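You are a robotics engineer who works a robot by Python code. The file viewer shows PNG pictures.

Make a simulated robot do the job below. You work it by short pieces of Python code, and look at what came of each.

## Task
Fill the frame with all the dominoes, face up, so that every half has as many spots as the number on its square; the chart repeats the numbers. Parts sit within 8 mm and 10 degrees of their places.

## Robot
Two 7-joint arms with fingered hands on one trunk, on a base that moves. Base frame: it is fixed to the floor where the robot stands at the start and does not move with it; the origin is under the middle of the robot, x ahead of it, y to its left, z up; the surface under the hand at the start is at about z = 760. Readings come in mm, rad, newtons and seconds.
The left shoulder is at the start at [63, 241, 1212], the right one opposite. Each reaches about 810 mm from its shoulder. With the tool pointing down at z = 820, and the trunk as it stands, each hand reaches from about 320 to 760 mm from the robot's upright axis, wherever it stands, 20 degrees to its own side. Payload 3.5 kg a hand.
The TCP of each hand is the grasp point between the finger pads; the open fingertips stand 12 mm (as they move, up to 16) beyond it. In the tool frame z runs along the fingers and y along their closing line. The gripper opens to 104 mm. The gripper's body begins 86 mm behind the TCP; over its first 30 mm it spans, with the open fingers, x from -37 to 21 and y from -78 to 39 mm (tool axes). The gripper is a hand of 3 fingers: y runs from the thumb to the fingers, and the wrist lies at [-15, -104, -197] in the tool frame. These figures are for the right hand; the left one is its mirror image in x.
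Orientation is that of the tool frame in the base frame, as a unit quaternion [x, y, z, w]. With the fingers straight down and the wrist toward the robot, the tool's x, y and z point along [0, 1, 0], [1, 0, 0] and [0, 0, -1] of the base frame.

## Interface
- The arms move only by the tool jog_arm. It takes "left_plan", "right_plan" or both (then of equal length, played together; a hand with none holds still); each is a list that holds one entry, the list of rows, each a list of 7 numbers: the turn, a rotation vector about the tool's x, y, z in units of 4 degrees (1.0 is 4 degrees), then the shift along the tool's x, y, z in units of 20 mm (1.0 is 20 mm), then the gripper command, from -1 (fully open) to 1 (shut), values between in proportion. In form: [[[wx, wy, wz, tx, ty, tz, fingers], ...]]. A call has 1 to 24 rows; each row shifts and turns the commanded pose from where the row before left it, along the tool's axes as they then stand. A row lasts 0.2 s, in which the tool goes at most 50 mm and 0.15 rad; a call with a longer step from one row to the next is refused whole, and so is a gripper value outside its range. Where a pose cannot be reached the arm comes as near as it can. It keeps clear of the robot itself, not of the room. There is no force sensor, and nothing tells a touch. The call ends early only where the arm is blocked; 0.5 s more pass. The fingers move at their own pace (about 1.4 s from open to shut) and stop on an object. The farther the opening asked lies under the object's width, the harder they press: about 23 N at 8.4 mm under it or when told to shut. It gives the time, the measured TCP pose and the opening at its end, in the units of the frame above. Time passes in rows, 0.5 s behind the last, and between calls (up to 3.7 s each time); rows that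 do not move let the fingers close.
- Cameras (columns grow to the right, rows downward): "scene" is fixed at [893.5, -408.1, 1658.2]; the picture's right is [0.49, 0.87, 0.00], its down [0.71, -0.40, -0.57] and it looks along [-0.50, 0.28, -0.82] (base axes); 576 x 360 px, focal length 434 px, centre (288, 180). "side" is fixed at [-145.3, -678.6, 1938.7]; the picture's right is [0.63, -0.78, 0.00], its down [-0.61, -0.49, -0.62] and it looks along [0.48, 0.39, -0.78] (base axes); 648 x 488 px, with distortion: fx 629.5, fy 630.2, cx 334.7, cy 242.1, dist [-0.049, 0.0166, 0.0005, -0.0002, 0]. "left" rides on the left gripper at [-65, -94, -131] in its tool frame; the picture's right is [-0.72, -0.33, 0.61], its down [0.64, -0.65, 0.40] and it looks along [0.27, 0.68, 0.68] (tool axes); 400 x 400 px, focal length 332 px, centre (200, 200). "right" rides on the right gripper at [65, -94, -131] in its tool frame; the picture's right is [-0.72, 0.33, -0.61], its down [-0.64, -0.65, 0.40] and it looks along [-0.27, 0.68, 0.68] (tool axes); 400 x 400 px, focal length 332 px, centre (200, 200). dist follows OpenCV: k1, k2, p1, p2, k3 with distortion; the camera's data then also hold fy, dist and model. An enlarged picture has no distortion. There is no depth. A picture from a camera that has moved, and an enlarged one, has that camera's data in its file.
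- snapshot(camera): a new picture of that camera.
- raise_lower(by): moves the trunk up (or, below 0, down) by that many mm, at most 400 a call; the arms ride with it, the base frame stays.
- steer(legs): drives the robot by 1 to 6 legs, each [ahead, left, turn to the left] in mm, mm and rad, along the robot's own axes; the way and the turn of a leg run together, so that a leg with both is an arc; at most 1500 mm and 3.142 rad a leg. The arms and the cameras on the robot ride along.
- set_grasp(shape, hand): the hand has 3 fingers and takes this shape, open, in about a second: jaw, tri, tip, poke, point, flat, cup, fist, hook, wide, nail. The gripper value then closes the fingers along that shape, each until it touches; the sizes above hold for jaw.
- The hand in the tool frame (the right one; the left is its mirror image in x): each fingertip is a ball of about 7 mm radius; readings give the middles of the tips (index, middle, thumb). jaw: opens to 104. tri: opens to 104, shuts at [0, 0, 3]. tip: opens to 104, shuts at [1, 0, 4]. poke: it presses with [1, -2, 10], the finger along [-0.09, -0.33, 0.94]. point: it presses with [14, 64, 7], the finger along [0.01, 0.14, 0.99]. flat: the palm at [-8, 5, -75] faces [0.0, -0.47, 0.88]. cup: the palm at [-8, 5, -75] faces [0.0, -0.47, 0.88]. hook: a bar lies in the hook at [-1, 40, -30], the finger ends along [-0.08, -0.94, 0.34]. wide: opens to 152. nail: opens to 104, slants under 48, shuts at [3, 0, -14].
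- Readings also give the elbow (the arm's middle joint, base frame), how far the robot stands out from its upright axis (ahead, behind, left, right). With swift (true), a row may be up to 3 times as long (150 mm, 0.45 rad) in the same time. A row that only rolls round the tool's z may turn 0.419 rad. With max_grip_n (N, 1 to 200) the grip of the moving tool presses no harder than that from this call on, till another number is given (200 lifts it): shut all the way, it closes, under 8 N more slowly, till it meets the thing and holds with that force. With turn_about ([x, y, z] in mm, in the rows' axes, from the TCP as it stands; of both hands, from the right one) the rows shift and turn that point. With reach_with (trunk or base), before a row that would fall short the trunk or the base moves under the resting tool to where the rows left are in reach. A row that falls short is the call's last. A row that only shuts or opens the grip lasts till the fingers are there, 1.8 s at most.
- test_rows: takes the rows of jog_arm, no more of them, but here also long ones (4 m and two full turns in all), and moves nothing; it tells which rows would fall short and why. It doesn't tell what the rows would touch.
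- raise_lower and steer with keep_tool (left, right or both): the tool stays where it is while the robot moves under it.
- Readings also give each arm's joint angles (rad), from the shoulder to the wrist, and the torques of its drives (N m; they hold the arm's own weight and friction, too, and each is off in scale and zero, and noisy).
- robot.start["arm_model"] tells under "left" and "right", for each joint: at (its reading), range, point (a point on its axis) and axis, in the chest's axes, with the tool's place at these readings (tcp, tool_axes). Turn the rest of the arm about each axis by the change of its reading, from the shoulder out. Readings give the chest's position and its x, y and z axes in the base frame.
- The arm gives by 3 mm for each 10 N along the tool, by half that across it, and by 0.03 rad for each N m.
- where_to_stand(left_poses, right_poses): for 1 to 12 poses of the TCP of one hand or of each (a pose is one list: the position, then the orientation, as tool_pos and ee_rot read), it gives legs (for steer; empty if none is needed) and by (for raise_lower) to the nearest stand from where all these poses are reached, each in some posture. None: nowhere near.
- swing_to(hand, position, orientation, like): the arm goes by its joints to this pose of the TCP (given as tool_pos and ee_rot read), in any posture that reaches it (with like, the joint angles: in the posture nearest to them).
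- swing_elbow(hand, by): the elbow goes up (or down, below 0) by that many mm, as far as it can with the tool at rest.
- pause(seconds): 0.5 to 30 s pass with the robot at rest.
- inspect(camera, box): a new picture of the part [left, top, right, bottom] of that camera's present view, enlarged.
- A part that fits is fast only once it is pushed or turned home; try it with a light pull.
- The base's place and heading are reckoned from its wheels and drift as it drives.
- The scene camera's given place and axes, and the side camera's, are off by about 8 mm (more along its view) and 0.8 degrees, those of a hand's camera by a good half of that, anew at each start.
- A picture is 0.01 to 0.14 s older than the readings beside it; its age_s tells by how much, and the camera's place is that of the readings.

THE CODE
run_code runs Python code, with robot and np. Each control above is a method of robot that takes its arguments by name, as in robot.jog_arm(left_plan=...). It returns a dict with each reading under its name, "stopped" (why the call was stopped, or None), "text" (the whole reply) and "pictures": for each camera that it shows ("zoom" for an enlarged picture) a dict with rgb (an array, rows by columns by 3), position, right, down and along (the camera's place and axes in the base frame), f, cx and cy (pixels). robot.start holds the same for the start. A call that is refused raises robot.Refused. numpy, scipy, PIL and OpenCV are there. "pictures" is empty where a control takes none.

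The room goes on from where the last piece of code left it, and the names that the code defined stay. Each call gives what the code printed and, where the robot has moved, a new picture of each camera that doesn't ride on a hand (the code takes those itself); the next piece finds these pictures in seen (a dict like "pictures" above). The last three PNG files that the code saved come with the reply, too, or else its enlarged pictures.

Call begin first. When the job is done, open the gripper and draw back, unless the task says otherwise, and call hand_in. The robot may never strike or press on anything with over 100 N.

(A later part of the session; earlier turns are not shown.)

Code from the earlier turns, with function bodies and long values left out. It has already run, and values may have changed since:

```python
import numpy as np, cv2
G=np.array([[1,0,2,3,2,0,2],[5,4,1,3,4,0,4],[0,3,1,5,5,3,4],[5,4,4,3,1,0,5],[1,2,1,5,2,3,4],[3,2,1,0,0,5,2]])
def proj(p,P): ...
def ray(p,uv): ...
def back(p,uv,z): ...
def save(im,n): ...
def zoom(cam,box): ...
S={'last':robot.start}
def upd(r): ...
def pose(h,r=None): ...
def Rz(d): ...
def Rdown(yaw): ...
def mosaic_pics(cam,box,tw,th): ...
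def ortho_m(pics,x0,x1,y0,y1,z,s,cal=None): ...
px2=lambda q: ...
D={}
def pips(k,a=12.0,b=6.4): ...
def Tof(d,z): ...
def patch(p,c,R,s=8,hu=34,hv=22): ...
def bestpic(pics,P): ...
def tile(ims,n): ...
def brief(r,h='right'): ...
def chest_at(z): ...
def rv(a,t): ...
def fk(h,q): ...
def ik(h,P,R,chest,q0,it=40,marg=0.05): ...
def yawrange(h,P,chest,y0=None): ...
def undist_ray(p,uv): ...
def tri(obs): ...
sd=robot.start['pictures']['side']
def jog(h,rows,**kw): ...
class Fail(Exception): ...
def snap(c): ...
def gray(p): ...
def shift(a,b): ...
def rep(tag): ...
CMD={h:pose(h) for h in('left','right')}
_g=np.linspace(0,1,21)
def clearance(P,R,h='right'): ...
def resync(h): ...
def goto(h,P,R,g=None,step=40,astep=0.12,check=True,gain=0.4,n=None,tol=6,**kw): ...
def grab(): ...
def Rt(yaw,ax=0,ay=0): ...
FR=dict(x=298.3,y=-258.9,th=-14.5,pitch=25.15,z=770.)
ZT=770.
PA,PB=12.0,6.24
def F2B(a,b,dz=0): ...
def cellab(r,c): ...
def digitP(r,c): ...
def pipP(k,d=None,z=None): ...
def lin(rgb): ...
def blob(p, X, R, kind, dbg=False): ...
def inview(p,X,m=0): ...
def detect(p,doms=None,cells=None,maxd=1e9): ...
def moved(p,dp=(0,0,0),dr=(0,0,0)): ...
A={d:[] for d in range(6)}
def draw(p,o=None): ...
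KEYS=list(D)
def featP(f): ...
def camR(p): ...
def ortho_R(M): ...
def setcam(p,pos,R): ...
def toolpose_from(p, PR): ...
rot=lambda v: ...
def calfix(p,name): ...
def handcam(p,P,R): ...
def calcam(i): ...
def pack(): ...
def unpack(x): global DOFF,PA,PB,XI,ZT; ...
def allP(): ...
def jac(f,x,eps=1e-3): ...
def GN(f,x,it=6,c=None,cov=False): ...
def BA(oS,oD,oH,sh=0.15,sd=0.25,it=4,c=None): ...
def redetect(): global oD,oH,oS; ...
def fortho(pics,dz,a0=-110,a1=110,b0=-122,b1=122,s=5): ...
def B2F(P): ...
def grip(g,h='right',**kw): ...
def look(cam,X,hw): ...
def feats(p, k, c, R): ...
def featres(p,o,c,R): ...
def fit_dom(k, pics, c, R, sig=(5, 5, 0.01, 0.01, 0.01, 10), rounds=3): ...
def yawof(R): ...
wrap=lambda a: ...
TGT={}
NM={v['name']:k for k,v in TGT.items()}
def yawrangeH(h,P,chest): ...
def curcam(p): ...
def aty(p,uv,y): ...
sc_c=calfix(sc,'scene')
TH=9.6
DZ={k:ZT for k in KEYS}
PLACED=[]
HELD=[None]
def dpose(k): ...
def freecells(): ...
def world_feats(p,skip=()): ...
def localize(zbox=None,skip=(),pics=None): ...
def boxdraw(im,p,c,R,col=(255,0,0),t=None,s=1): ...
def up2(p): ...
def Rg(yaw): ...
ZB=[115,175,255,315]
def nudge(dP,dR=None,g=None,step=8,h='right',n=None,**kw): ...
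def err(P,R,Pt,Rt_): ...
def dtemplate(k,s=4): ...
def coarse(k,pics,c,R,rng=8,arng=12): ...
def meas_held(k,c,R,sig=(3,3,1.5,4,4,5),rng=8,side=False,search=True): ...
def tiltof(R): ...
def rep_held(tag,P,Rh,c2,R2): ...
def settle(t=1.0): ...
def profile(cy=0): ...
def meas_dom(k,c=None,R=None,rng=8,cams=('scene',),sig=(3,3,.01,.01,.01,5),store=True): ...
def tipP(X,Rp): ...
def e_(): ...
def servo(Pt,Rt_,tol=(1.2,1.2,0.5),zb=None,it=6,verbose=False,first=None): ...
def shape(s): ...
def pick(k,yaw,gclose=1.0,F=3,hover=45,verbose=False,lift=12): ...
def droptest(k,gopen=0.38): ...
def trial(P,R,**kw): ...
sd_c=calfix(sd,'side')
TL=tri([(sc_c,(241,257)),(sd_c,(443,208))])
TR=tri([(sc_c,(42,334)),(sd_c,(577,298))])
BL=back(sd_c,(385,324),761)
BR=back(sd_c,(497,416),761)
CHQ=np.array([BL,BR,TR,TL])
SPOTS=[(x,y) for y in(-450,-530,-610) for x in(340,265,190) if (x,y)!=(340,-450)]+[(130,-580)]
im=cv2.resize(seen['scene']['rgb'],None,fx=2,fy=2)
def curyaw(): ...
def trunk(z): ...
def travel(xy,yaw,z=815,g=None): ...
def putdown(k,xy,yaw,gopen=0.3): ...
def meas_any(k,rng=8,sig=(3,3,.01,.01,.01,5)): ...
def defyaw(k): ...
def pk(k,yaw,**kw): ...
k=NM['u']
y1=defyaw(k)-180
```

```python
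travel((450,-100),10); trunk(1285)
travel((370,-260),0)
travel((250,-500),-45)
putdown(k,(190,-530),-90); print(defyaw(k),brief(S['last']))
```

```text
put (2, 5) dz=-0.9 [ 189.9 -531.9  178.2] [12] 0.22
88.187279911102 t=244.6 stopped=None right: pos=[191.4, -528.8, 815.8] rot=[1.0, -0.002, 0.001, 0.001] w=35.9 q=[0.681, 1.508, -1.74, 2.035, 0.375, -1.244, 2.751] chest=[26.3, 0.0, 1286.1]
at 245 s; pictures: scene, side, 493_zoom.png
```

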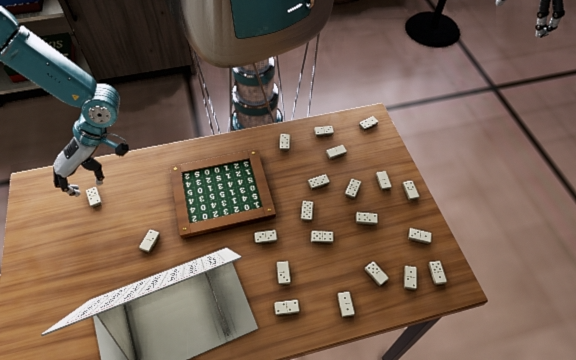

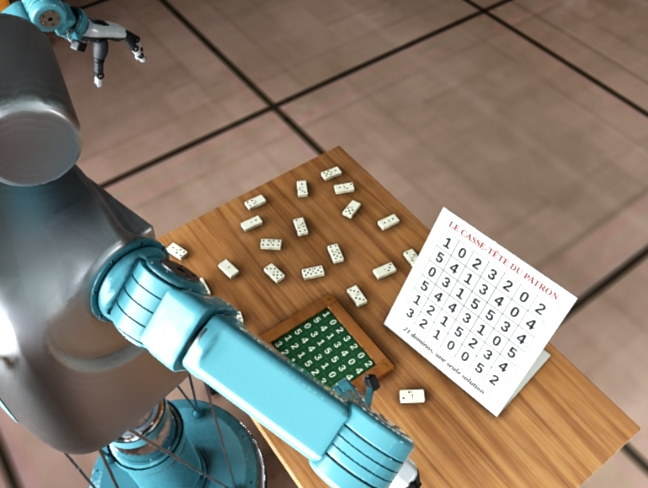

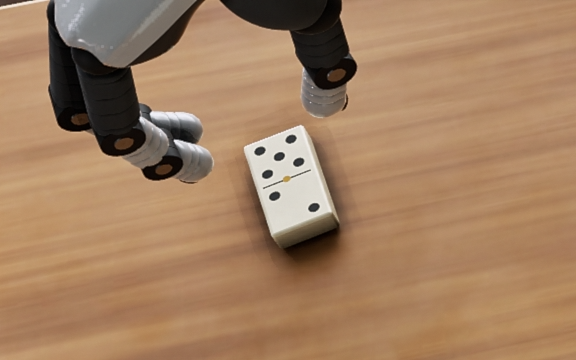

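```python
travel((370,-260),0); travel((520,-80),10); trunk(1160); print(brief(S['last']))
k=NM['i']; y1=defyaw(k)-90; print(y1)
travel(D[k][:2],y1,g=-0.25,z=805); XOFF=-2.5; pk(k,y1,verbose=True,hover=30); XOFF=-1.5
print(brief(S['last']))
```

```text
t=253.4 stopped=None right: pos=[521.1, -80.5, 813.2] rot=[0.644, 0.765, 0.0, 0.0] w=35.9 q=[1.414, 0.553, -1.667, 1.869, 0.583, -1.21, 1.363] chest=[60.3, -0.4, 1160.1]
7.099856609695337
   servo [-0.31  0.29  0.13] 0.52 [5, 4] 0.1
closed w 44.8 [[5.2, 27.8, 4.7], [-11.2, 27.8, 4.1], [-0.2, -31.3, 3.0]] | tcp [682.9 -50.5 773.7] dom [680.82 -53.74 769.85] -172.6 tilt [-0.4 -0.5] | inhand [-3.   -2.47  3.8 ] 89.3 [9, 10] 0.26 1.78
picked (0, 5) dz=0.1 w 44.8 [[5.2, 27.8, 4.7], [-11.2, 27.8, 4.1], [-0.2, -31.3, 3.0]] | tcp [682.9 -50.7 785.6] dom [680.77 -53.93 781.81] -172.6 tilt [-0.5 -0.6] | inhand [-3.01 -2.5   3.78] 89.4 [9, 10] 0.35 1.79
t=263.0 stopped=None right: pos=[681.5, -50.8, 785.8] rot=[0.664, 0.748, 0.003, -0.003] w=44.8 q=[1.421, 0.103, -1.607, 0.831, 0.874, -0.829, 0.897] chest=[60.1, 0.7, 1160.6]
at 263 s; pictures: scene, side, 517_zoom.png, 521_zoom.png, 522_zoom.png
```

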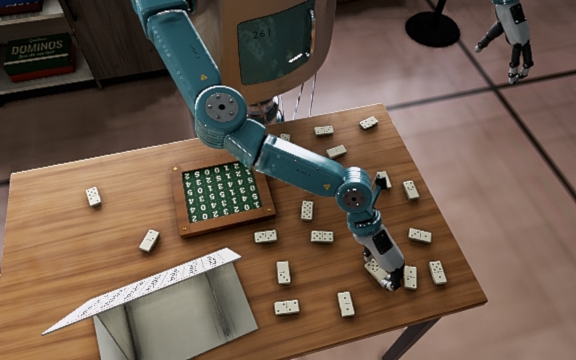

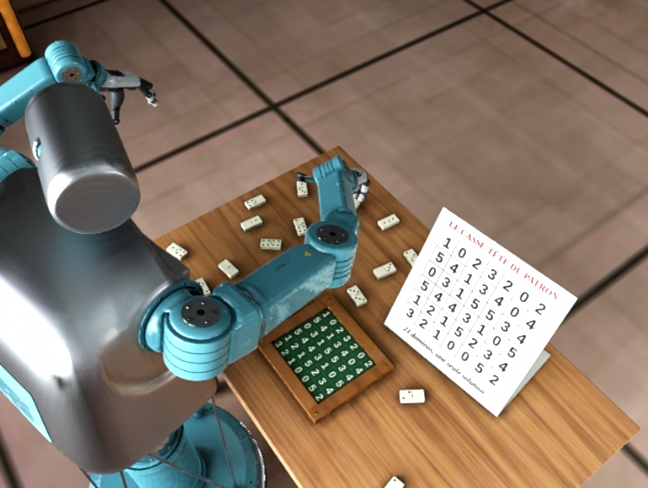

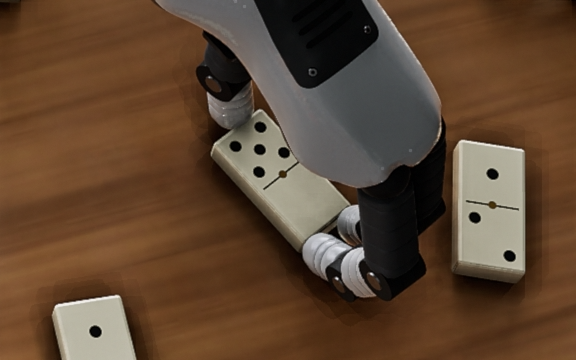

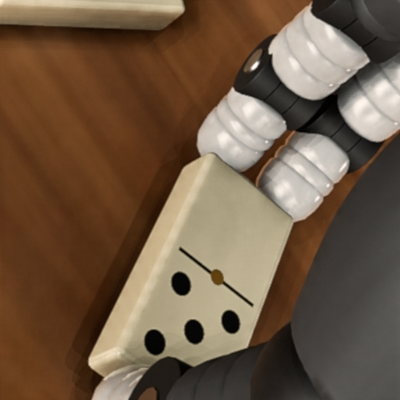

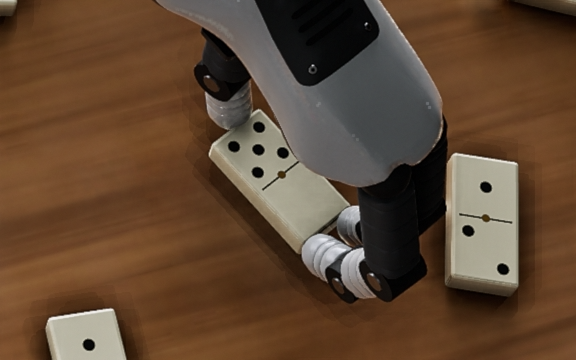

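```python
travel((470,-90),10); trunk(1285); travel((370,-260),0)
putdown(k,(265,-450),-20,gopen=-0.15); print(defyaw(k))
TIP=np.array([14.0,63.0,-0.3])
def drag(k,dxy,Rp,at=(0,0),press=1.2,step=4,verbose=False,path=None,hover=30,after=35):
    # touch domino k at local point `at`, slide by dxy (base), lift, re-measure
    c,R=dpose(k); X=c+R@[at[0],at[1],0]; Pt=tipP(X,Rp)
    goto('right',Pt+[0,0,hover],Rp); goto('right',Pt+[0,0,8],Rp,step=10,check=False); settle(0.5)
    P,Rh=localize()
    nudge((Pt+[0,0,8]-P)*0.7+[0,0,-5],Rp@Rh.T,step=3); settle(0.7)
    P,Rh=localize(); e=P-Pt-[0,0,3]
    nudge(-0.5*e+[0,0,-3-press],step=2); settle(0.5)
    if verbose: P,Rh=localize(); print('   touch',(P-Pt).round(1),S['loc']['n'],S['last']['right_fingertips'][0])
    for d in (path or [dxy]): nudge([d[0],d[1],0],step=step)
    settle(0.3)
    if verbose: P,Rh=localize(skip=[k]); print('   end',(P-Pt).round(1),S['last']['right_fingertips'][0])
    nudge([0,0,6],step=2); nudge([0,0,after],step=15)
def refind(k,guess,rng=25):
    c,R=dpose(k); c=np.array([*guess,c[2]]); p=look('scene',c,55)
    c,R,s_=coarse(k,[p],c,R,rng,arng=21); D[k]=np.array([c[0],c[1],yawof(R)]); meas_any(k,rng=3)
travel((370,-260),0); travel((520,-80),15,z=830); shape('point'); trunk(1140); print(brief(S['last']))
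k=NM['c']; d0=D[k].copy(); tgt=np.array([650,-75.]); Rp=Rt(18,-8)
drag(k,tgt-d0[:2],Rp,verbose=True,step=6)
goto('right',[560,-20,830],Rt(20)); refind(k,tgt); print(d0.round(1),D[k].round(1),S['inf']['n'],S['inf']['rms'])
```

```text
put (0, 5) dz=-0.1 [ 266.8 -449.9  160.3] [4] 0.25
70.2794177483932
t=291.3 stopped=None right: pos=[519.6, -82.8, 833.5] rot=[0.608, 0.794, 0.0, 0.004] w=0.0 q=[1.564, 0.602, -1.702, 1.963, 0.693, -1.183, 1.304] chest=[67.4, 0.6, 1140.1]
   touch [ 0.1  1.4 -0.3] [8] [13.8, 63.8, 0.7]
Traceback (most recent call last):
  File "code38", line 23, in <module>
    drag(k,tgt-d0[:2],Rp,verbose=True,step=6)
    ~~~~^^^^^^^^^^^^^^^^^^^^^^^^^^^^^^^^^^^^^
  File "code38", line 15, in drag
    settle(0.3)
    ~~~~~~^^^^^
  File "code26", line 2, in settle
    def settle(t=1.0): return upd(robot.pause(seconds=t))
                                  ~~~~~~~~~~~^^^^^^^^^^^
Refused: 0.3 is not a number from 0.5 to 30
at 302 s; pictures: scene, side, 543_zoom.png
```

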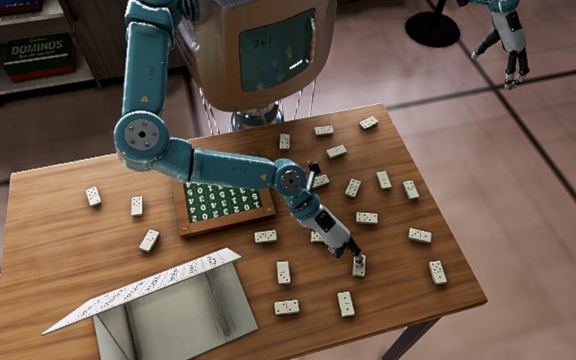

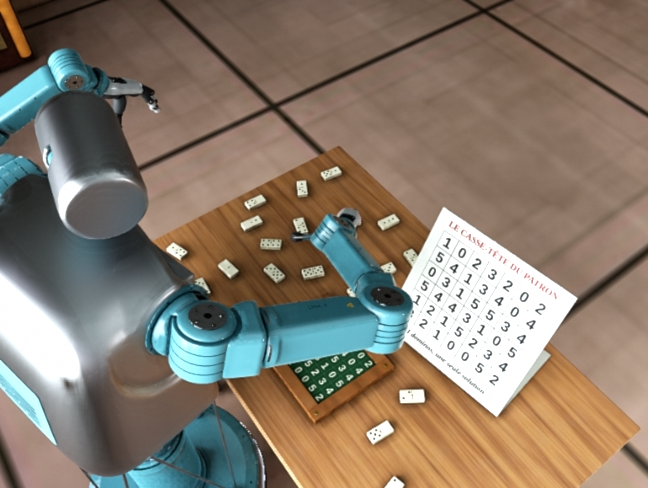

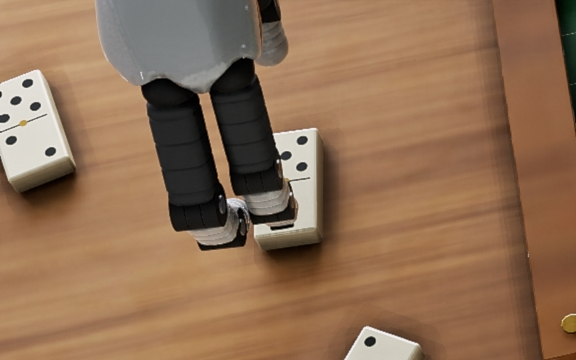

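```python
def settle(t=1.0): return upd(robot.pause(seconds=max(0.5,t)))
print(S['last']['right_fingertips'],S['last']['right_elbow'])
nudge([0,0,6],step=2); nudge([0,0,35],step=15)
goto('right',[560,-20,830],Rt(20)); refind(k,tgt); print(d0.round(1),D[k].round(1),S['inf']['n'],S['inf']['rms'])
for nm,tgt,yw,back_ in(('a',np.array([635,0.]),24,[540,-70,830]),('p',np.array([602,80.]),30,[520,-20,830])):
    k=NM[nm]; d0=D[k].copy()
    drag(k,tgt-d0[:2],Rt(yw,-10),verbose=True,step=6)
    goto('right',back_,Rt(20)); refind(k,tgt); print(d0.round(1),D[k].round(1),S['inf']['n'],S['inf']['rms'],S['last']['chest position'])
```

```text
[[12.9, 61.9, -0.2], [-9.6, -6.9, -57.9], [18.4, 31.7, -27.1]] [330.4, -387.0, 1038.5]
[727.5   5.3 -39.2] [647.3 -77.  -38.9] [8] 0.13
   touch [-0.3 -0.7  0.1] [6] [13.7, 63.3, 0.3]
   end [-111.7  -65.5   -0.6] [13.9, 61.5, 0.3]
[747.6  64.4 156.7] [632.5  -2.7 157.3] [11] 0.17 [66.8, -0.1, 1141.5]
   touch [-0.4 -0.2 -1. ] [9] [11.9, 63.3, 0.1]
   end [-56.7  -9.   -0.5] [13.3, 63.0, 0.7]
[ 658.5   88.3 -134.6] [ 598.3   77.1 -134.7] [9] 0.11 [66.0, -0.0, 1140.6]
at 333 s; pictures: scene, side, 591_zoom.png, 610_zoom.png, 611_zoom.png
```

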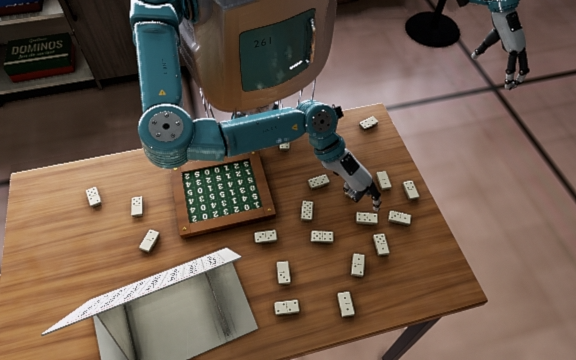

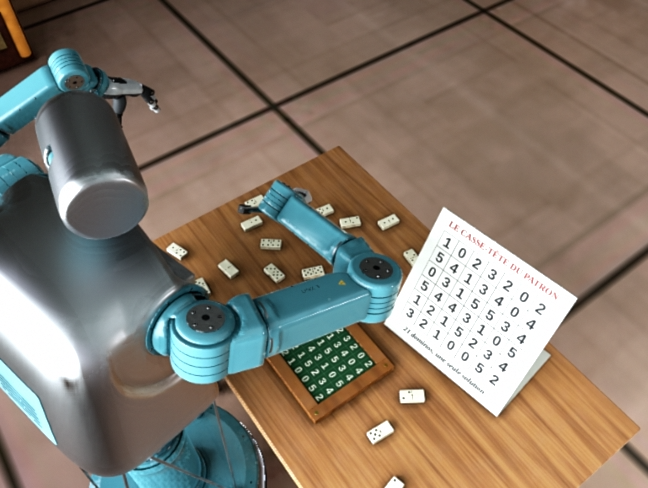

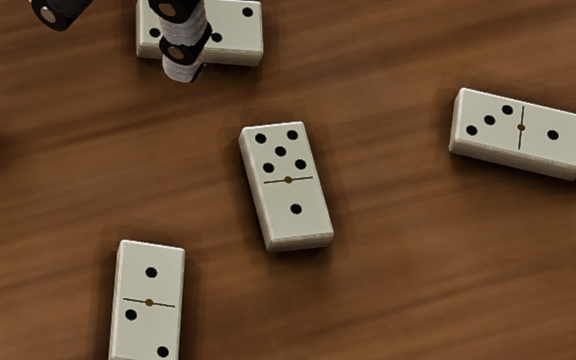

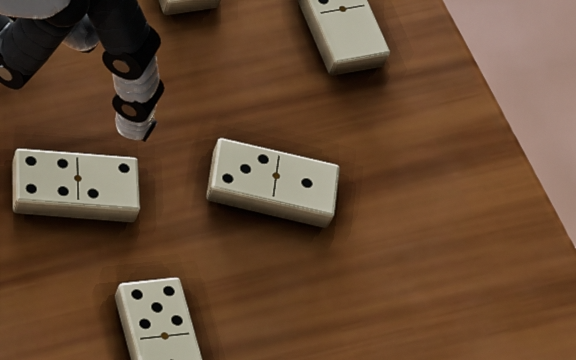

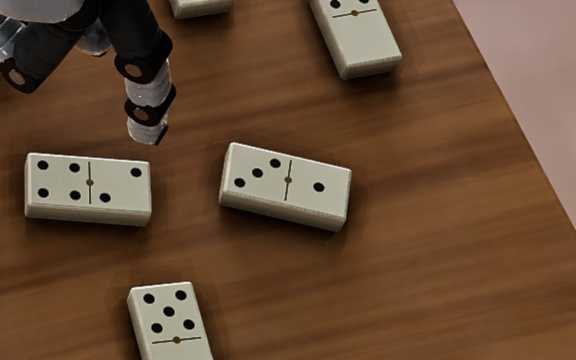

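```python
ZF=lambda:FR['z']+TH
HA,HB=74.4,86.8
def fab(k): 
    q=B2F([*D[k][:2],FR['z']]); return q[0],q[1],wrap(D[k][2]-FR['th']-TGT[k]['yaw'])
def corners(k):
    a,b,t=fab(k); ha,hb=(24,12) if TGT[k]['vert'] else (12,24)
    return np.array([a,b])+np.array([[ha,hb],[ha,-hb],[-ha,-hb],[-ha,hb]])@Rz(t)[:2,:2].T   # TL,TR,BR,BL
OWNER={c:k for k in TGT for c in TGT[k]['cells']}
def nbrs(k,dr,dc):
    o=set()
    for r,c in TGT[k]['cells']:
        j=OWNER.get((r+dr,c+dc),'wall')
        if j!=k: o.add(j)
    return o
def ideal(k):
    ha,hb=(24,12) if TGT[k]['vert'] else (12,24); r0=min(c[0] for c in TGT[k]['cells']); c0=min(c[1] for c in TGT[k]['cells'])
    return np.array([HA-24*r0-ha,HB-24*c0-hb])
def state(k):
    a,b,t=fab(k); i=ideal(k)
    return f"{TGT[k]['name']}{k}: from packed ({a-i[0]:+.2f},{b-i[1]:+.2f}) yaw {t:+.1f} | from square ({a-TGT[k]['ab'][0]:+.1f},{b-TGT[k]['ab'][1]:+.1f})"
def meas_frame():
    p=look('scene',F2B(0,0),100); o=[]
    for r,c in freecells():
        b=blob(p,digitP(r,c),Rz(FR['th']),'dig')
        if b and abs(b[1]/np.mean(A[G[r,c]],0)[0]-0.975)<0.07: o.append(b[2])
    return len(o),(np.median(o,0).round(2) if o else None)
def setdown(k,ab,yaw=None,gopen=0.4,tol=1.5):
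    t,Rl=S['ih']; T=TGT[k]
    if yaw is None: yaw=FR['th']+(90 if T['vert'] else 0)
    Rh0=Rg(yaw); dy=wrap(T['yaw']+FR['th']-yawof(Rh0@Rl))
    if k[0]==k[1] and abs(dy)>90: dy=wrap(dy+180)
    if abs(dy)>12: raise Fail(f'orientation {dy}')
    yaw+=dy; Rh0=Rg(yaw); Pt=F2B(*ab,TH)-Rh0@t
    travel(Pt[:2],yaw,z=820)
    goto('right',Pt+[0,0,17],Rh0,step=10,check=False); settle(0.5)
    P,Rh=servo(Pt+[0,0,17],Rh0,tol=(tol,tol,2),it=4)
    nudge((Pt+[0,0,17]-P)*0.5+[0,0,-16.6],step=3); settle(0.7)
    P,Rh=localize(); dz=P[2]-Pt[2]
    if dz>1.2: nudge([0,0,-dz*0.7],step=2); settle(0.7); P,Rh=localize(); dz=P[2]-Pt[2]
    grip(gopen); HELD[0]=None; settle(0.5)
    nudge([0,0,14],step=4); nudge([0,0,22],step=15)
    c=P+Rh@t; DZ[k]=ZF(); D[k]=np.array([c[0],c[1],yawof(Rh@Rl)]); PLACED.append(k)
    print(f'set dz={dz:.1f}',S['loc']['n'],S['loc']['med'])
def remeasure(k,rng=8,sig=(3,3,.01,.01,.01,5)):
    meas_any(k,rng,sig)
    if k[0]==k[1] and abs(fab(k)[2])>90: D[k][2]=wrap(D[k][2]+180)
    print('  ',state(k),S['inf']['n'],S['inf']['rms'])
k=NM['a']; y1=defyaw(k); print(y1)
shape('jaw'); travel(D[k][:2],y1,g=0.2,z=812); pk(k,y1,hover=30)
travel((450,-100),70); trunk(1285)
setdown(k,ideal(k)+[-5,-26]); remeasure(k); print(meas_frame())
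```

```text
67.34569022835251
picked (1, 5) dz=-0.3 w 19.8 [[7.4, 14.7, 4.7], [-10.6, 17.2, 3.3], [1.7, -20.2, 3.1]] | tcp [631.5  -2.7 784.1] dom [631.5   -5.18 780.21] 159.3 tilt [-1.5  0.3] | inhand [-0.99 -2.29  3.9 ] -1.7 [9, 9] 0.61 1.51
set dz=1.0 [19] 0.55
   a(1, 5): from packed (-6.00,-24.09) yaw +0.6 | from square (-5.2,-23.8) [11] 0.33
(20, array([-0.02, -0.04]))
at 364 s; pictures: scene, side, 645_zoom.png, 663_zoom.png, 664_zoom.png
```

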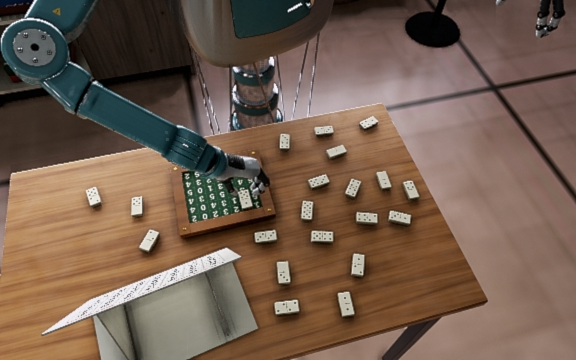

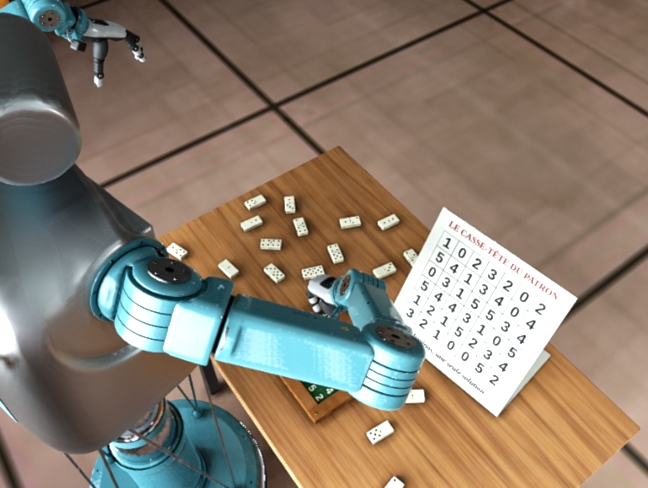

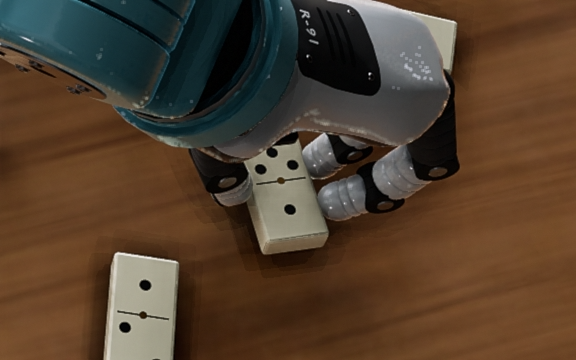

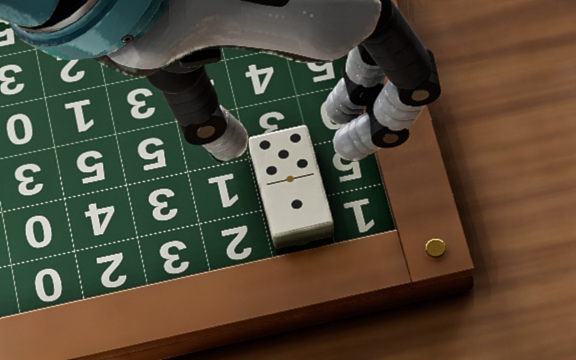

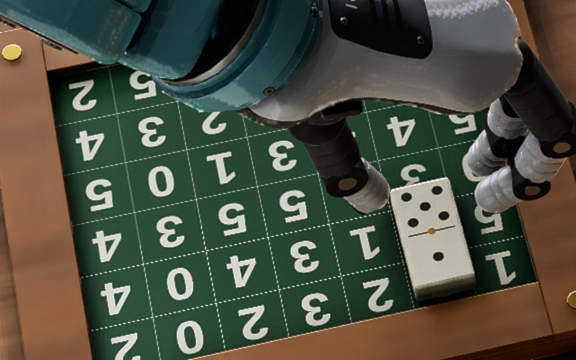

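```python
fv=lambda a,b:(Rz(FR['th'])@[a,b,0])[:2]
RD=lambda:Rt(FR['th']+90)
def slide(k,path,at=(0,0),press=1.0,verbose=False,yaw=None,**kw):
    # path and `at` in frame axes (a,b)
    shape('point'); c,R=dpose(k); atl=(R.T@np.r_[fv(*at),0])[:2]
    drag(k,None,RD() if yaw is None else Rt(yaw),at=atl,press=press,path=[fv(*d) for d in path],step=3,verbose=verbose,hover=28,after=30,**kw)
def clearview():
    goto('right',CMD['right'][0]+np.r_[fv(-45,-10),5],CMD['right'][1])
a,b,t=fab(k); i=ideal(k)
slide(k,[(i[0]-a-1,i[1]-b-3),(3.5,8)],verbose=True)
D[k][:2]=F2B(*i)[:2]; clearview(); remeasure(k); print(meas_frame())
```

```text
touch [0.3 0.1 1.2] [11] [14.0, 63.3, 0.0]
   end [15.1 25.7  1.6] [14.8, 61.9, -1.1]
   a(1, 5): from packed (-0.71,+0.25) yaw +0.0 | from square (+0.0,+0.6) [11] 0.36
(26, array([-0.02, -0.01]))
at 378 s; pictures: scene, side, 687_zoom.png, 688_zoom.png
```

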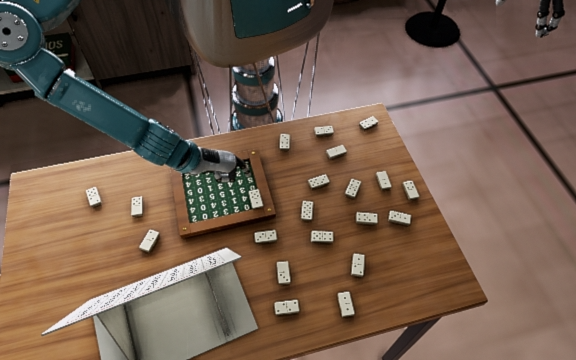

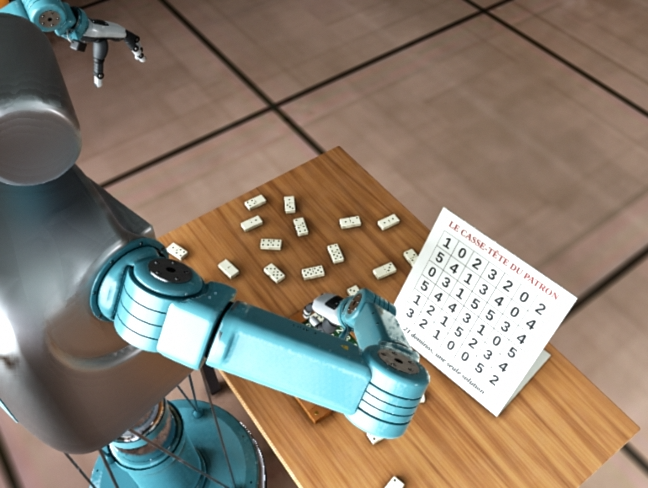

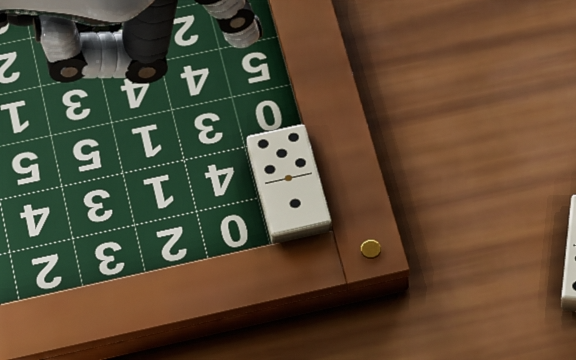

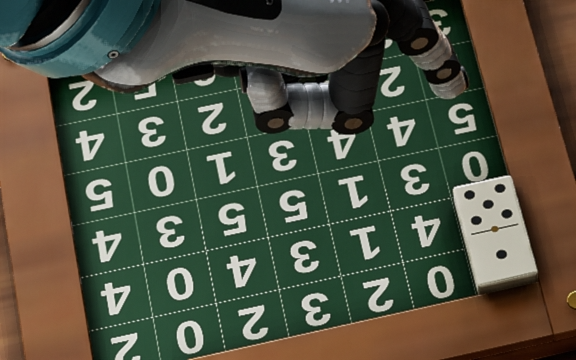

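```python
shape('jaw'); goto('right',F2B(10,40,55),Rg(FR['th']+45),g=-0.6); settle(1)
c,R=dpose(k); P,Rh=localize(skip=[k]); print(S['loc'])
uv=proj(S['pics'][0],c); ph=handcam(zoom('right',[uv[0]-50,uv[1]-50,uv[0]+50,uv[1]+50]),P,Rh); ps=look('scene',c,40); pd=look('side',c,40)
for pics in([ph,ps],[ps,pd],[ph]):
    c2,R2,inf=fit_dom(k,pics,c,R,sig=(3,3,3,3,3,5)); print(B2F(c2).round(2),tiltof(R2),inf['n'],inf['rms'],inf['sg'][:3])
c2,R2,inf=fit_dom(k,[ph,ps],c,R,sig=(3,3,3,.1,.1,5))
save(boxdraw(up2(ph),ph,c2,R2,t=c2[2]-FR['z'],s=2),'a.png')
```

```text
{'n': [5], 'med': 0.23, 'sg': array([0.11, 0.08, 0.29]), 'd': array([-0.1, -0.1, -0.4, -0.1, -0.1, -0.9])}
[49.77 75.05  9.71] [ 0.2 -0.1] [0, 8] 0.27 [1.34 0.57 2.34]
[49.77 75.05  9.71] [ 0.2 -0.1] [8, 0] 0.27 [1.34 0.57 2.34]
[49.69 75.05  9.6 ] [0. 0.] [0] 99 [3. 3. 3.]
at 383 s; pictures: scene, side, a.png
```

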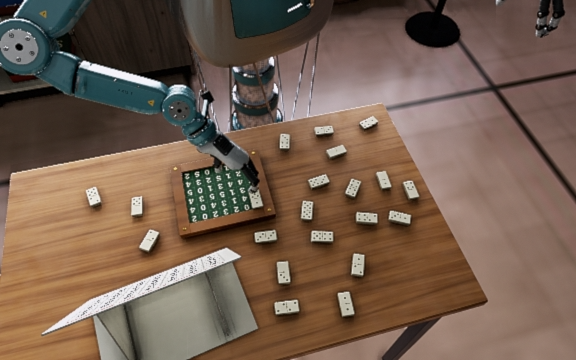

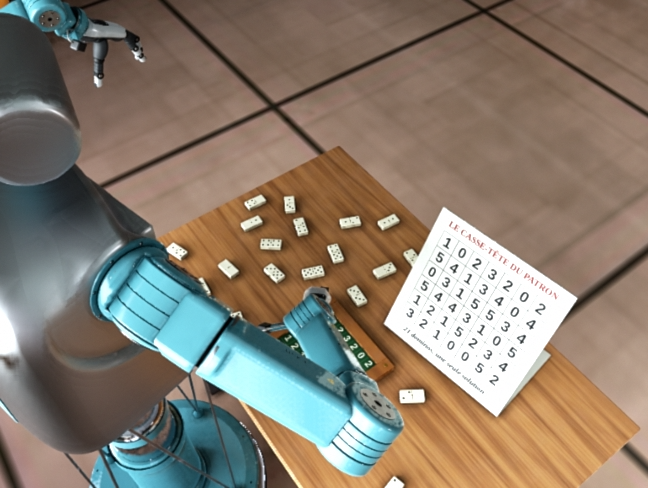

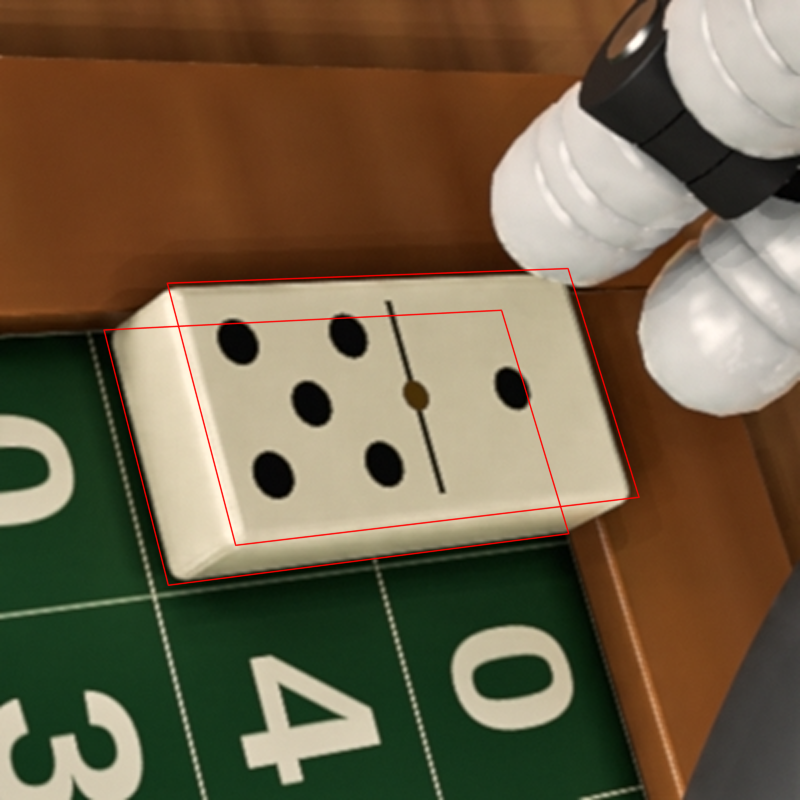

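```python
print(c,ph['position'],ph['f'],ph['cx'],ph['cy'],proj(ph,c),inview(ph,c))
im=patch(ph,c,R,s=10); 
for Lp in pips(k,PA,PB): cv2.circle(im,(int((34+Lp[0])*10),int((22-Lp[1])*10)),21,(255,0,0),1)
save(im,'a.png'); print([blob(ph,c+R@Lp,R,'pip') for Lp in pips(k,PA,PB)])
save(draw(S['pics'][0]),'b.png')
```

```text
[ 392.84233157 -197.75776084  780.16782678] [ 226.84165786 -214.98398216  960.61261364] 1329.6 263.6 94.4 [199.97563478 199.93063869] True
[None, None, None, None, None, None]
at 383 s; pictures: a.png, b.png
```

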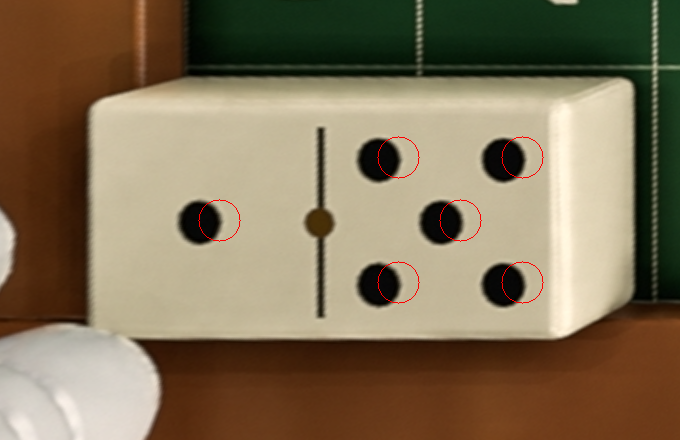

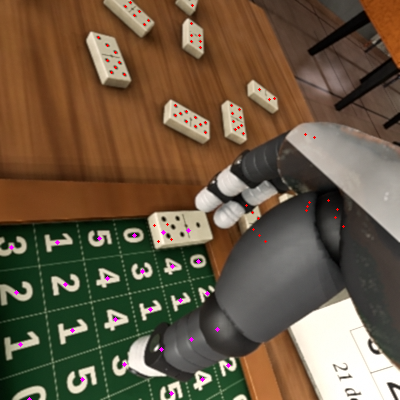

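```python
p=S['pics'][0]; rat=[]
for r_,c_ in freecells():
    X=digitP(r_,c_)
    if inview(p,X):
        b=blob(p,X,Rz(FR['th']),'dig')
        if b: rat.append((round(b[1]/np.mean(A[G[r_,c_]],0)[0],2),b[2].round(2).tolist()))
print(rat)
def world_feats(p,skip=()):
    o=[]
    for k in KEYS:
        if k==HELD[0] or k in skip: continue
        c,R=dpose(k)
        if np.linalg.norm(c-p['position'])>330 or not inview(p,c,-60 if p['f']<400 else -400): continue
        for Lp in pips(k,PA,PB):
            X=c+R@Lp
            if inview(p,X):
                b=blob(p,X,R,'pip')
                if b and 10<b[1]<20: o.append((X,b[0]))
        if k[0]==0 and k[1]<2 and p['f']>400:
            o+=[(c+R@f[0],f[1]) for f in feats(p,k,c,R) if f[2]=='pin']
    for r,c in freecells():
        X=digitP(r,c)
        if inview(p,X):
            b=blob(p,X,Rz(FR['th']),'dig')
            if b and 0.92<b[1]/np.mean(A[G[r,c]],0)[0]<1.25: o.append((X,b[0]))
    return o
P,Rh=localize(skip=[k]); print(S['loc']); ph=handcam(ph,P,Rh)
c1=c+np.r_[fv(0.8,0),1.4]
for pics in([ph,ps],[ph]):
    c2,R2,inf=fit_dom(k,pics,c1,R,sig=(3,3,3,3,3,5)); print(B2F(c2).round(2),tiltof(R2),inf['n'],inf['rms'],inf['sg'][:3])
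c2,R2,inf=fit_dom(k,[ph,ps],c1,R,sig=(3,3,3,.1,.1,5))
save(boxdraw(up2(ph),ph,c2,R2,t=c2[2]-FR['z'],s=2),'a.png')
```

```text
[(np.float64(1.13), [-0.23, -0.14]), (np.float64(0.67), [-4.15, 0.49]), (np.float64(1.07), [-0.4, -0.22]), (np.float64(1.13), [-0.2, -0.06]), (np.float64(1.15), [-0.2, -0.0]), (np.float64(1.12), [-0.24, -0.06]), (np.float64(1.14), [-0.05, 0.08]), (np.float64(1.12), [-0.15, 0.01]), (np.float64(1.11), [0.13, 0.04]), (np.float64(1.09), [0.01, 0.07]), (np.float64(1.07), [0.01, 0.03]), (np.float64(1.08), [0.11, 0.08]), (np.float64(1.07), [-0.01, 0.02]), (np.float64(1.05), [0.01, -0.0])]
{'n': [16], 'med': 0.44, 'sg': array([0.05, 0.03, 0.1 ]), 'd': array([-0.3, -0. , -0.4, -1.5, -3.7, -0.4])}
[50.55 74.94 10.98] [-0.1 -0. ] [11, 8] 0.25 [0.02 0.02 0.02]
[50.68 74.99 10.83] [-0.1 -0.1] [11] 0.21 [0.66 0.08 0.7 ]
at 383 s; pictures: a.png
```

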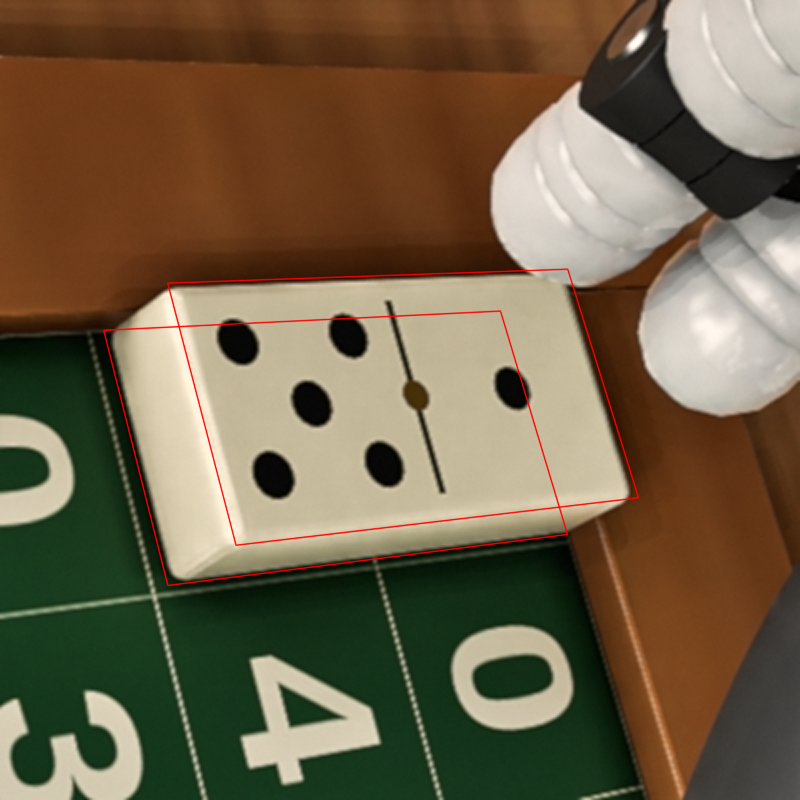

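```python
TH=11.0; ZG=14.7; HA,HB=74.55,86.95
DZ[k]=ZF(); D[k]=np.array([c2[0],c2[1],yawof(R2)]); print(state(k))
def snug(k,over=(2.5,5),verbose=False):
    a,b,t=fab(k); i=ideal(k); da,db=i[0]-a,i[1]-b
    path=([(da-1,db-3)] if max(da,db)>6 else [])
    done=np.sum(path,0) if path else np.zeros(2)
    path.append((da+over[0]-done[0],db+over[1]-done[1]))
    slide(k,path,verbose=verbose)
    D[k][:2]=F2B(*i)[:2]; clearview(); remeasure(k)
k=NM['b']; y1=defyaw(k); print(y1)
travel((450,-80),70); trunk(1150); travel(D[k][:2],y1,g=0.2,z=812); pk(k,y1,hover=30,verbose=True)
travel((450,-80),70); trunk(1285)
setdown(k,ideal(k)+[-5,-27]); remeasure(k); snug(k,verbose=True); remeasure(NM['a']); print(meas_frame())
```

```text
a(1, 5): from packed (+0.00,-0.01) yaw +0.0 | from square (+0.9,+0.5)
71.94686582703184
   servo [1.61 0.65 1.31] 0.15 [5, 4] 0.11
   servo [0.29 0.18 0.31] 0.12 [5, 4] 0.22
closed w 19.0 [[6.6, 15.9, 4.6], [-11.0, 17.2, 2.7], [0.2, -20.7, 3.6]] | tcp [548.1 149.9 774.6] dom [549.38 148.17 769.79] 164.3 tilt [-0.   0.1] | inhand [-1.8  -1.27  4.82] -2.4 [8, 7] 1.54 1.66
picked (0, 4) dz=0.3 w 19.0 [[6.6, 15.9, 4.6], [-11.0, 17.2, 2.7], [0.2, -20.7, 3.6]] | tcp [548.4 150.8 785.9] dom [549.28 148.67 781.83] 164.6 tilt [-0.2  0.7] | inhand [-1.45 -1.7   4.06] -2.7 [8, 7] 0.22 1.64
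set dz=0.2 [19] 0.9
Traceback (most recent call last):
  File "code45", line 14, in <module>
    setdown(k,ideal(k)+[-5,-27]); remeasure(k); snug(k,verbose=True); remeasure(NM['a']); print(meas_frame())
                                  ~~~~~~~~~^^^
  File "code40", line 46, in remeasure
    meas_any(k,rng,sig)
    ~~~~~~~~^^^^^^^^^^^
  File "code35", line 33, in meas_any
    except Fail: return meas_dom(k,rng=rng,cams=('scene','side'),sig=sig)
                        ~~~~~~~~^^^^^^^^^^^^^^^^^^^^^^^^^^^^^^^^^^^^^^^^^
  File "code29", line 9, in meas_dom
    if sum(inf['n'])<4 or inf['rms']>2.5: raise Fail(f'bad fit {k} {inf["n"]} {inf["rms"]} {s_}')
                                          ^^^^^^^^^^^^^^^^^^^^^^^^^^^^^^^^^^^^^^^^^^^^^^^^^^^^^^^
Fail: bad fit (0, 4) [0, 0] 99 0.23
at 417 s; pictures: scene, side, 748_zoom.png, 749_zoom.png, 750_zoom.png
```

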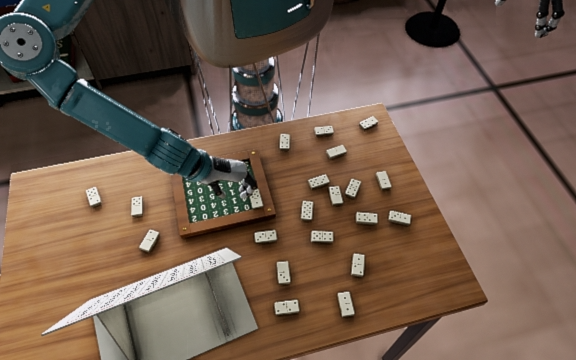

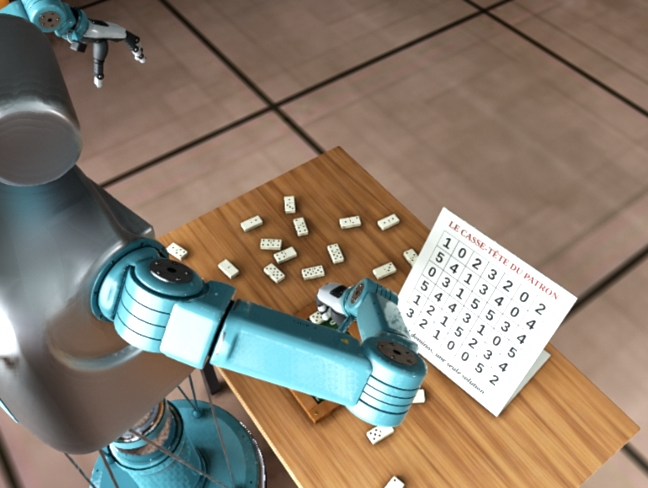

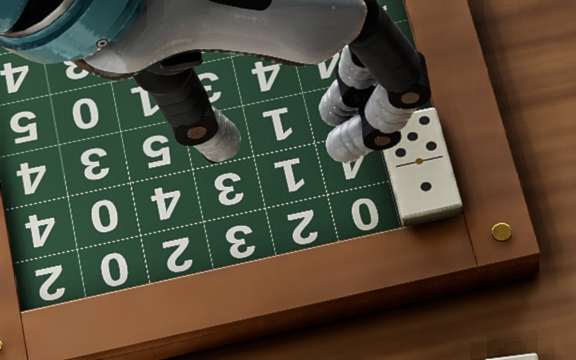

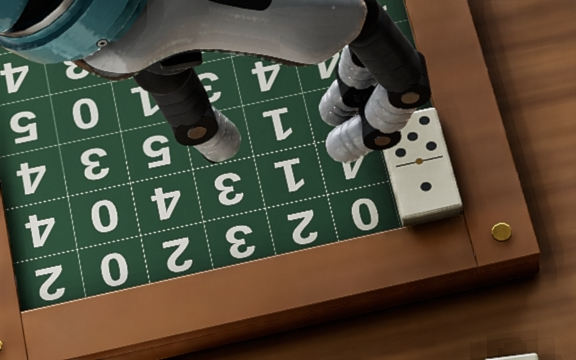

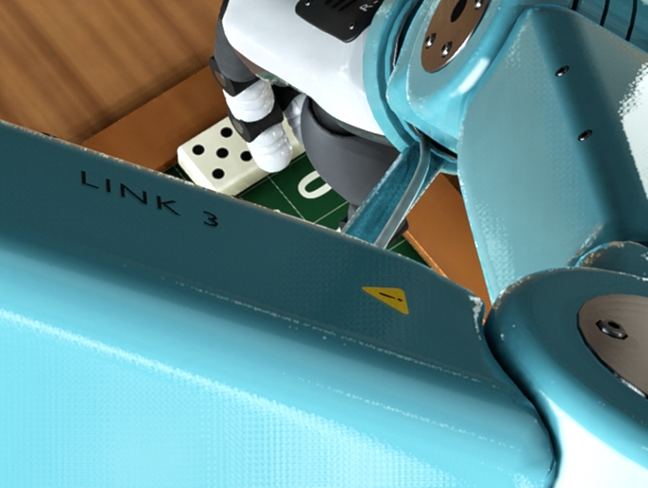

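```python
PLACED.remove(k); DZ[k]=ZT
X=back(sc_c,(335,195),ZT); print(X)
p=look('scene',X,90); save(up2(p),'a.png')
for j in[(4,4),(3,5),(5,5),(2,4),(0,1)]:
    d0=D[j].copy(); meas_dom(j); print(j,(D[j]-d0).round(2))
print(S['last']['right_gripper_width'])
```

```text
[471.68144165 -23.21005886 769.56658929]
(4, 4) [-0.04 -0.02 -0.  ]
(3, 5) [ 0.01  0.01 -0.02]
(5, 5) [-0.    0.   -0.01]
(2, 4) [0.06 0.04 0.09]
(0, 1) [-0.02 -0.02 -0.07]
30.4
at 417 s; pictures: a.png
```

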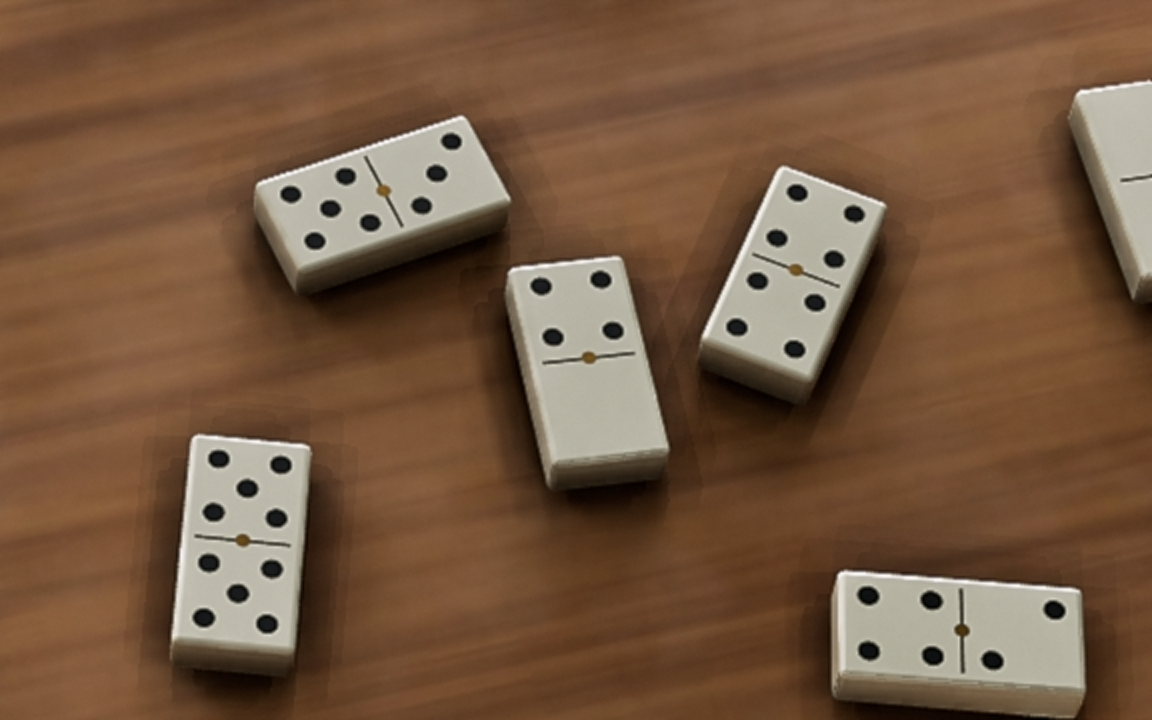

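```python
Xc=back(p,np.array([589,357])/2,ZT); X4=back(p,np.array([577,308])/2,ZT); D[k]=np.array([Xc[0],Xc[1],np.degrees(np.arctan2(*(X4-Xc)[[1,0]]))]); meas_dom(k); print(D[k])
shape('point'); travel((440,-110),70,z=825)
d0=D[k].copy(); drag(k,(22,-14),Rt(70),verbose=True); goto('right',[440,-120,825],Rt(70)); refind(k,d0[:2]+[20,-16]); print(D[k],defyaw(k))
shape('jaw'); y1=defyaw(k); c,R=dpose(k); Pg=np.array([c[0],c[1],773.3])-Rg(y1)@[XOFF,0,0]
travel(Pg[:2],y1,g=0.25); goto('right',Pg+[0,0,14],Rg(y1),step=12); settle(.5)
P,Rh=localize(ZB); nudge((Pg+[0,0,14]-P)*0.7+[0,0,-12],Rg(y1)@Rh.T,step=4); settle(1)
z0=CMD['right'][0][2]
for i in range(6):
    P,Rh=localize(ZB); print(round(CMD['right'][0][2]-z0,1),P.round(2),err(P,Rh,Pg,Rg(y1))[1],S['loc']['n'],S['last']['right_fingertips'],S['last']['right_joint torques'])
    if i<5: nudge([0,0,-1],step=2); settle(1)
nudge([0,0,10],step=3)
```

```text
[472.56087278 -20.69182872 158.02933643]
   touch [1.1 0.1 0.2] [22] [14.3, 63.0, -0.7]
   end [ 22.8 -12.6   0.7] [13.0, 61.9, 1.3]
[494.5279213  -36.40071818 157.86016043] 67.86016043451212
0.0 [493.93 -35.36 776.38] [-0.09 -0.07 -0.09] [16, 6] [[6.0, 26.8, 4.1], [-10.5, 26.1, 3.8], [0.1, -27.1, 3.2]] [8.56, 0.42, 5.5, 1.55, 0.25, 0.3, -0.01]
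-1.0 [493.94 -35.31 775.35] [-0.07 -0.06 -0.08] [16, 6] [[6.0, 26.8, 4.1], [-10.5, 26.1, 3.8], [0.1, -27.1, 3.2]] [8.56, -0.03, 5.61, 1.58, 0.25, 0.31, 0.01]
-2.0 [493.94 -35.28 774.35] [-0.07 -0.08 -0.1 ] [18, 6] [[6.0, 26.8, 4.1], [-10.5, 26.1, 3.8], [0.1, -27.1, 3.2]] [8.57, 0.16, 5.61, 1.58, 0.22, 0.29, -0.02]
-3.0 [494.1  -35.46 772.89] [-0.06 -0.08 -0.09] [19, 6] [[6.0, 26.8, 4.1], [-10.5, 26.1, 3.8], [0.1, -27.1, 3.2]] [8.43, 0.15, 5.52, 1.53, 0.23, 0.3, 0.01]
-4.0 [494.23 -35.49 772.42] [-0.02 -0.08 -0.12] [15, 6] [[7.8, 25.9, 4.0], [-10.5, 26.1, 3.8], [0.1, -27.1, 3.2]] [7.87, -0.43, 4.74, 1.11, 0.16, 0.18, -0.02]
-5.0 [493.75 -35.03 772.33] [ 0.07 -0.08 -0.04] [16, 6] [[5.5, 26.6, 4.5], [-10.7, 27.2, 3.7], [0.3, -28.0, 3.0]] [7.37, 1.08, 4.08, 0.8, -0.05, 0.16, -0.03]
at 448 s; pictures: scene, side, 807_zoom.png, 811_zoom.png, 815_zoom.png
```

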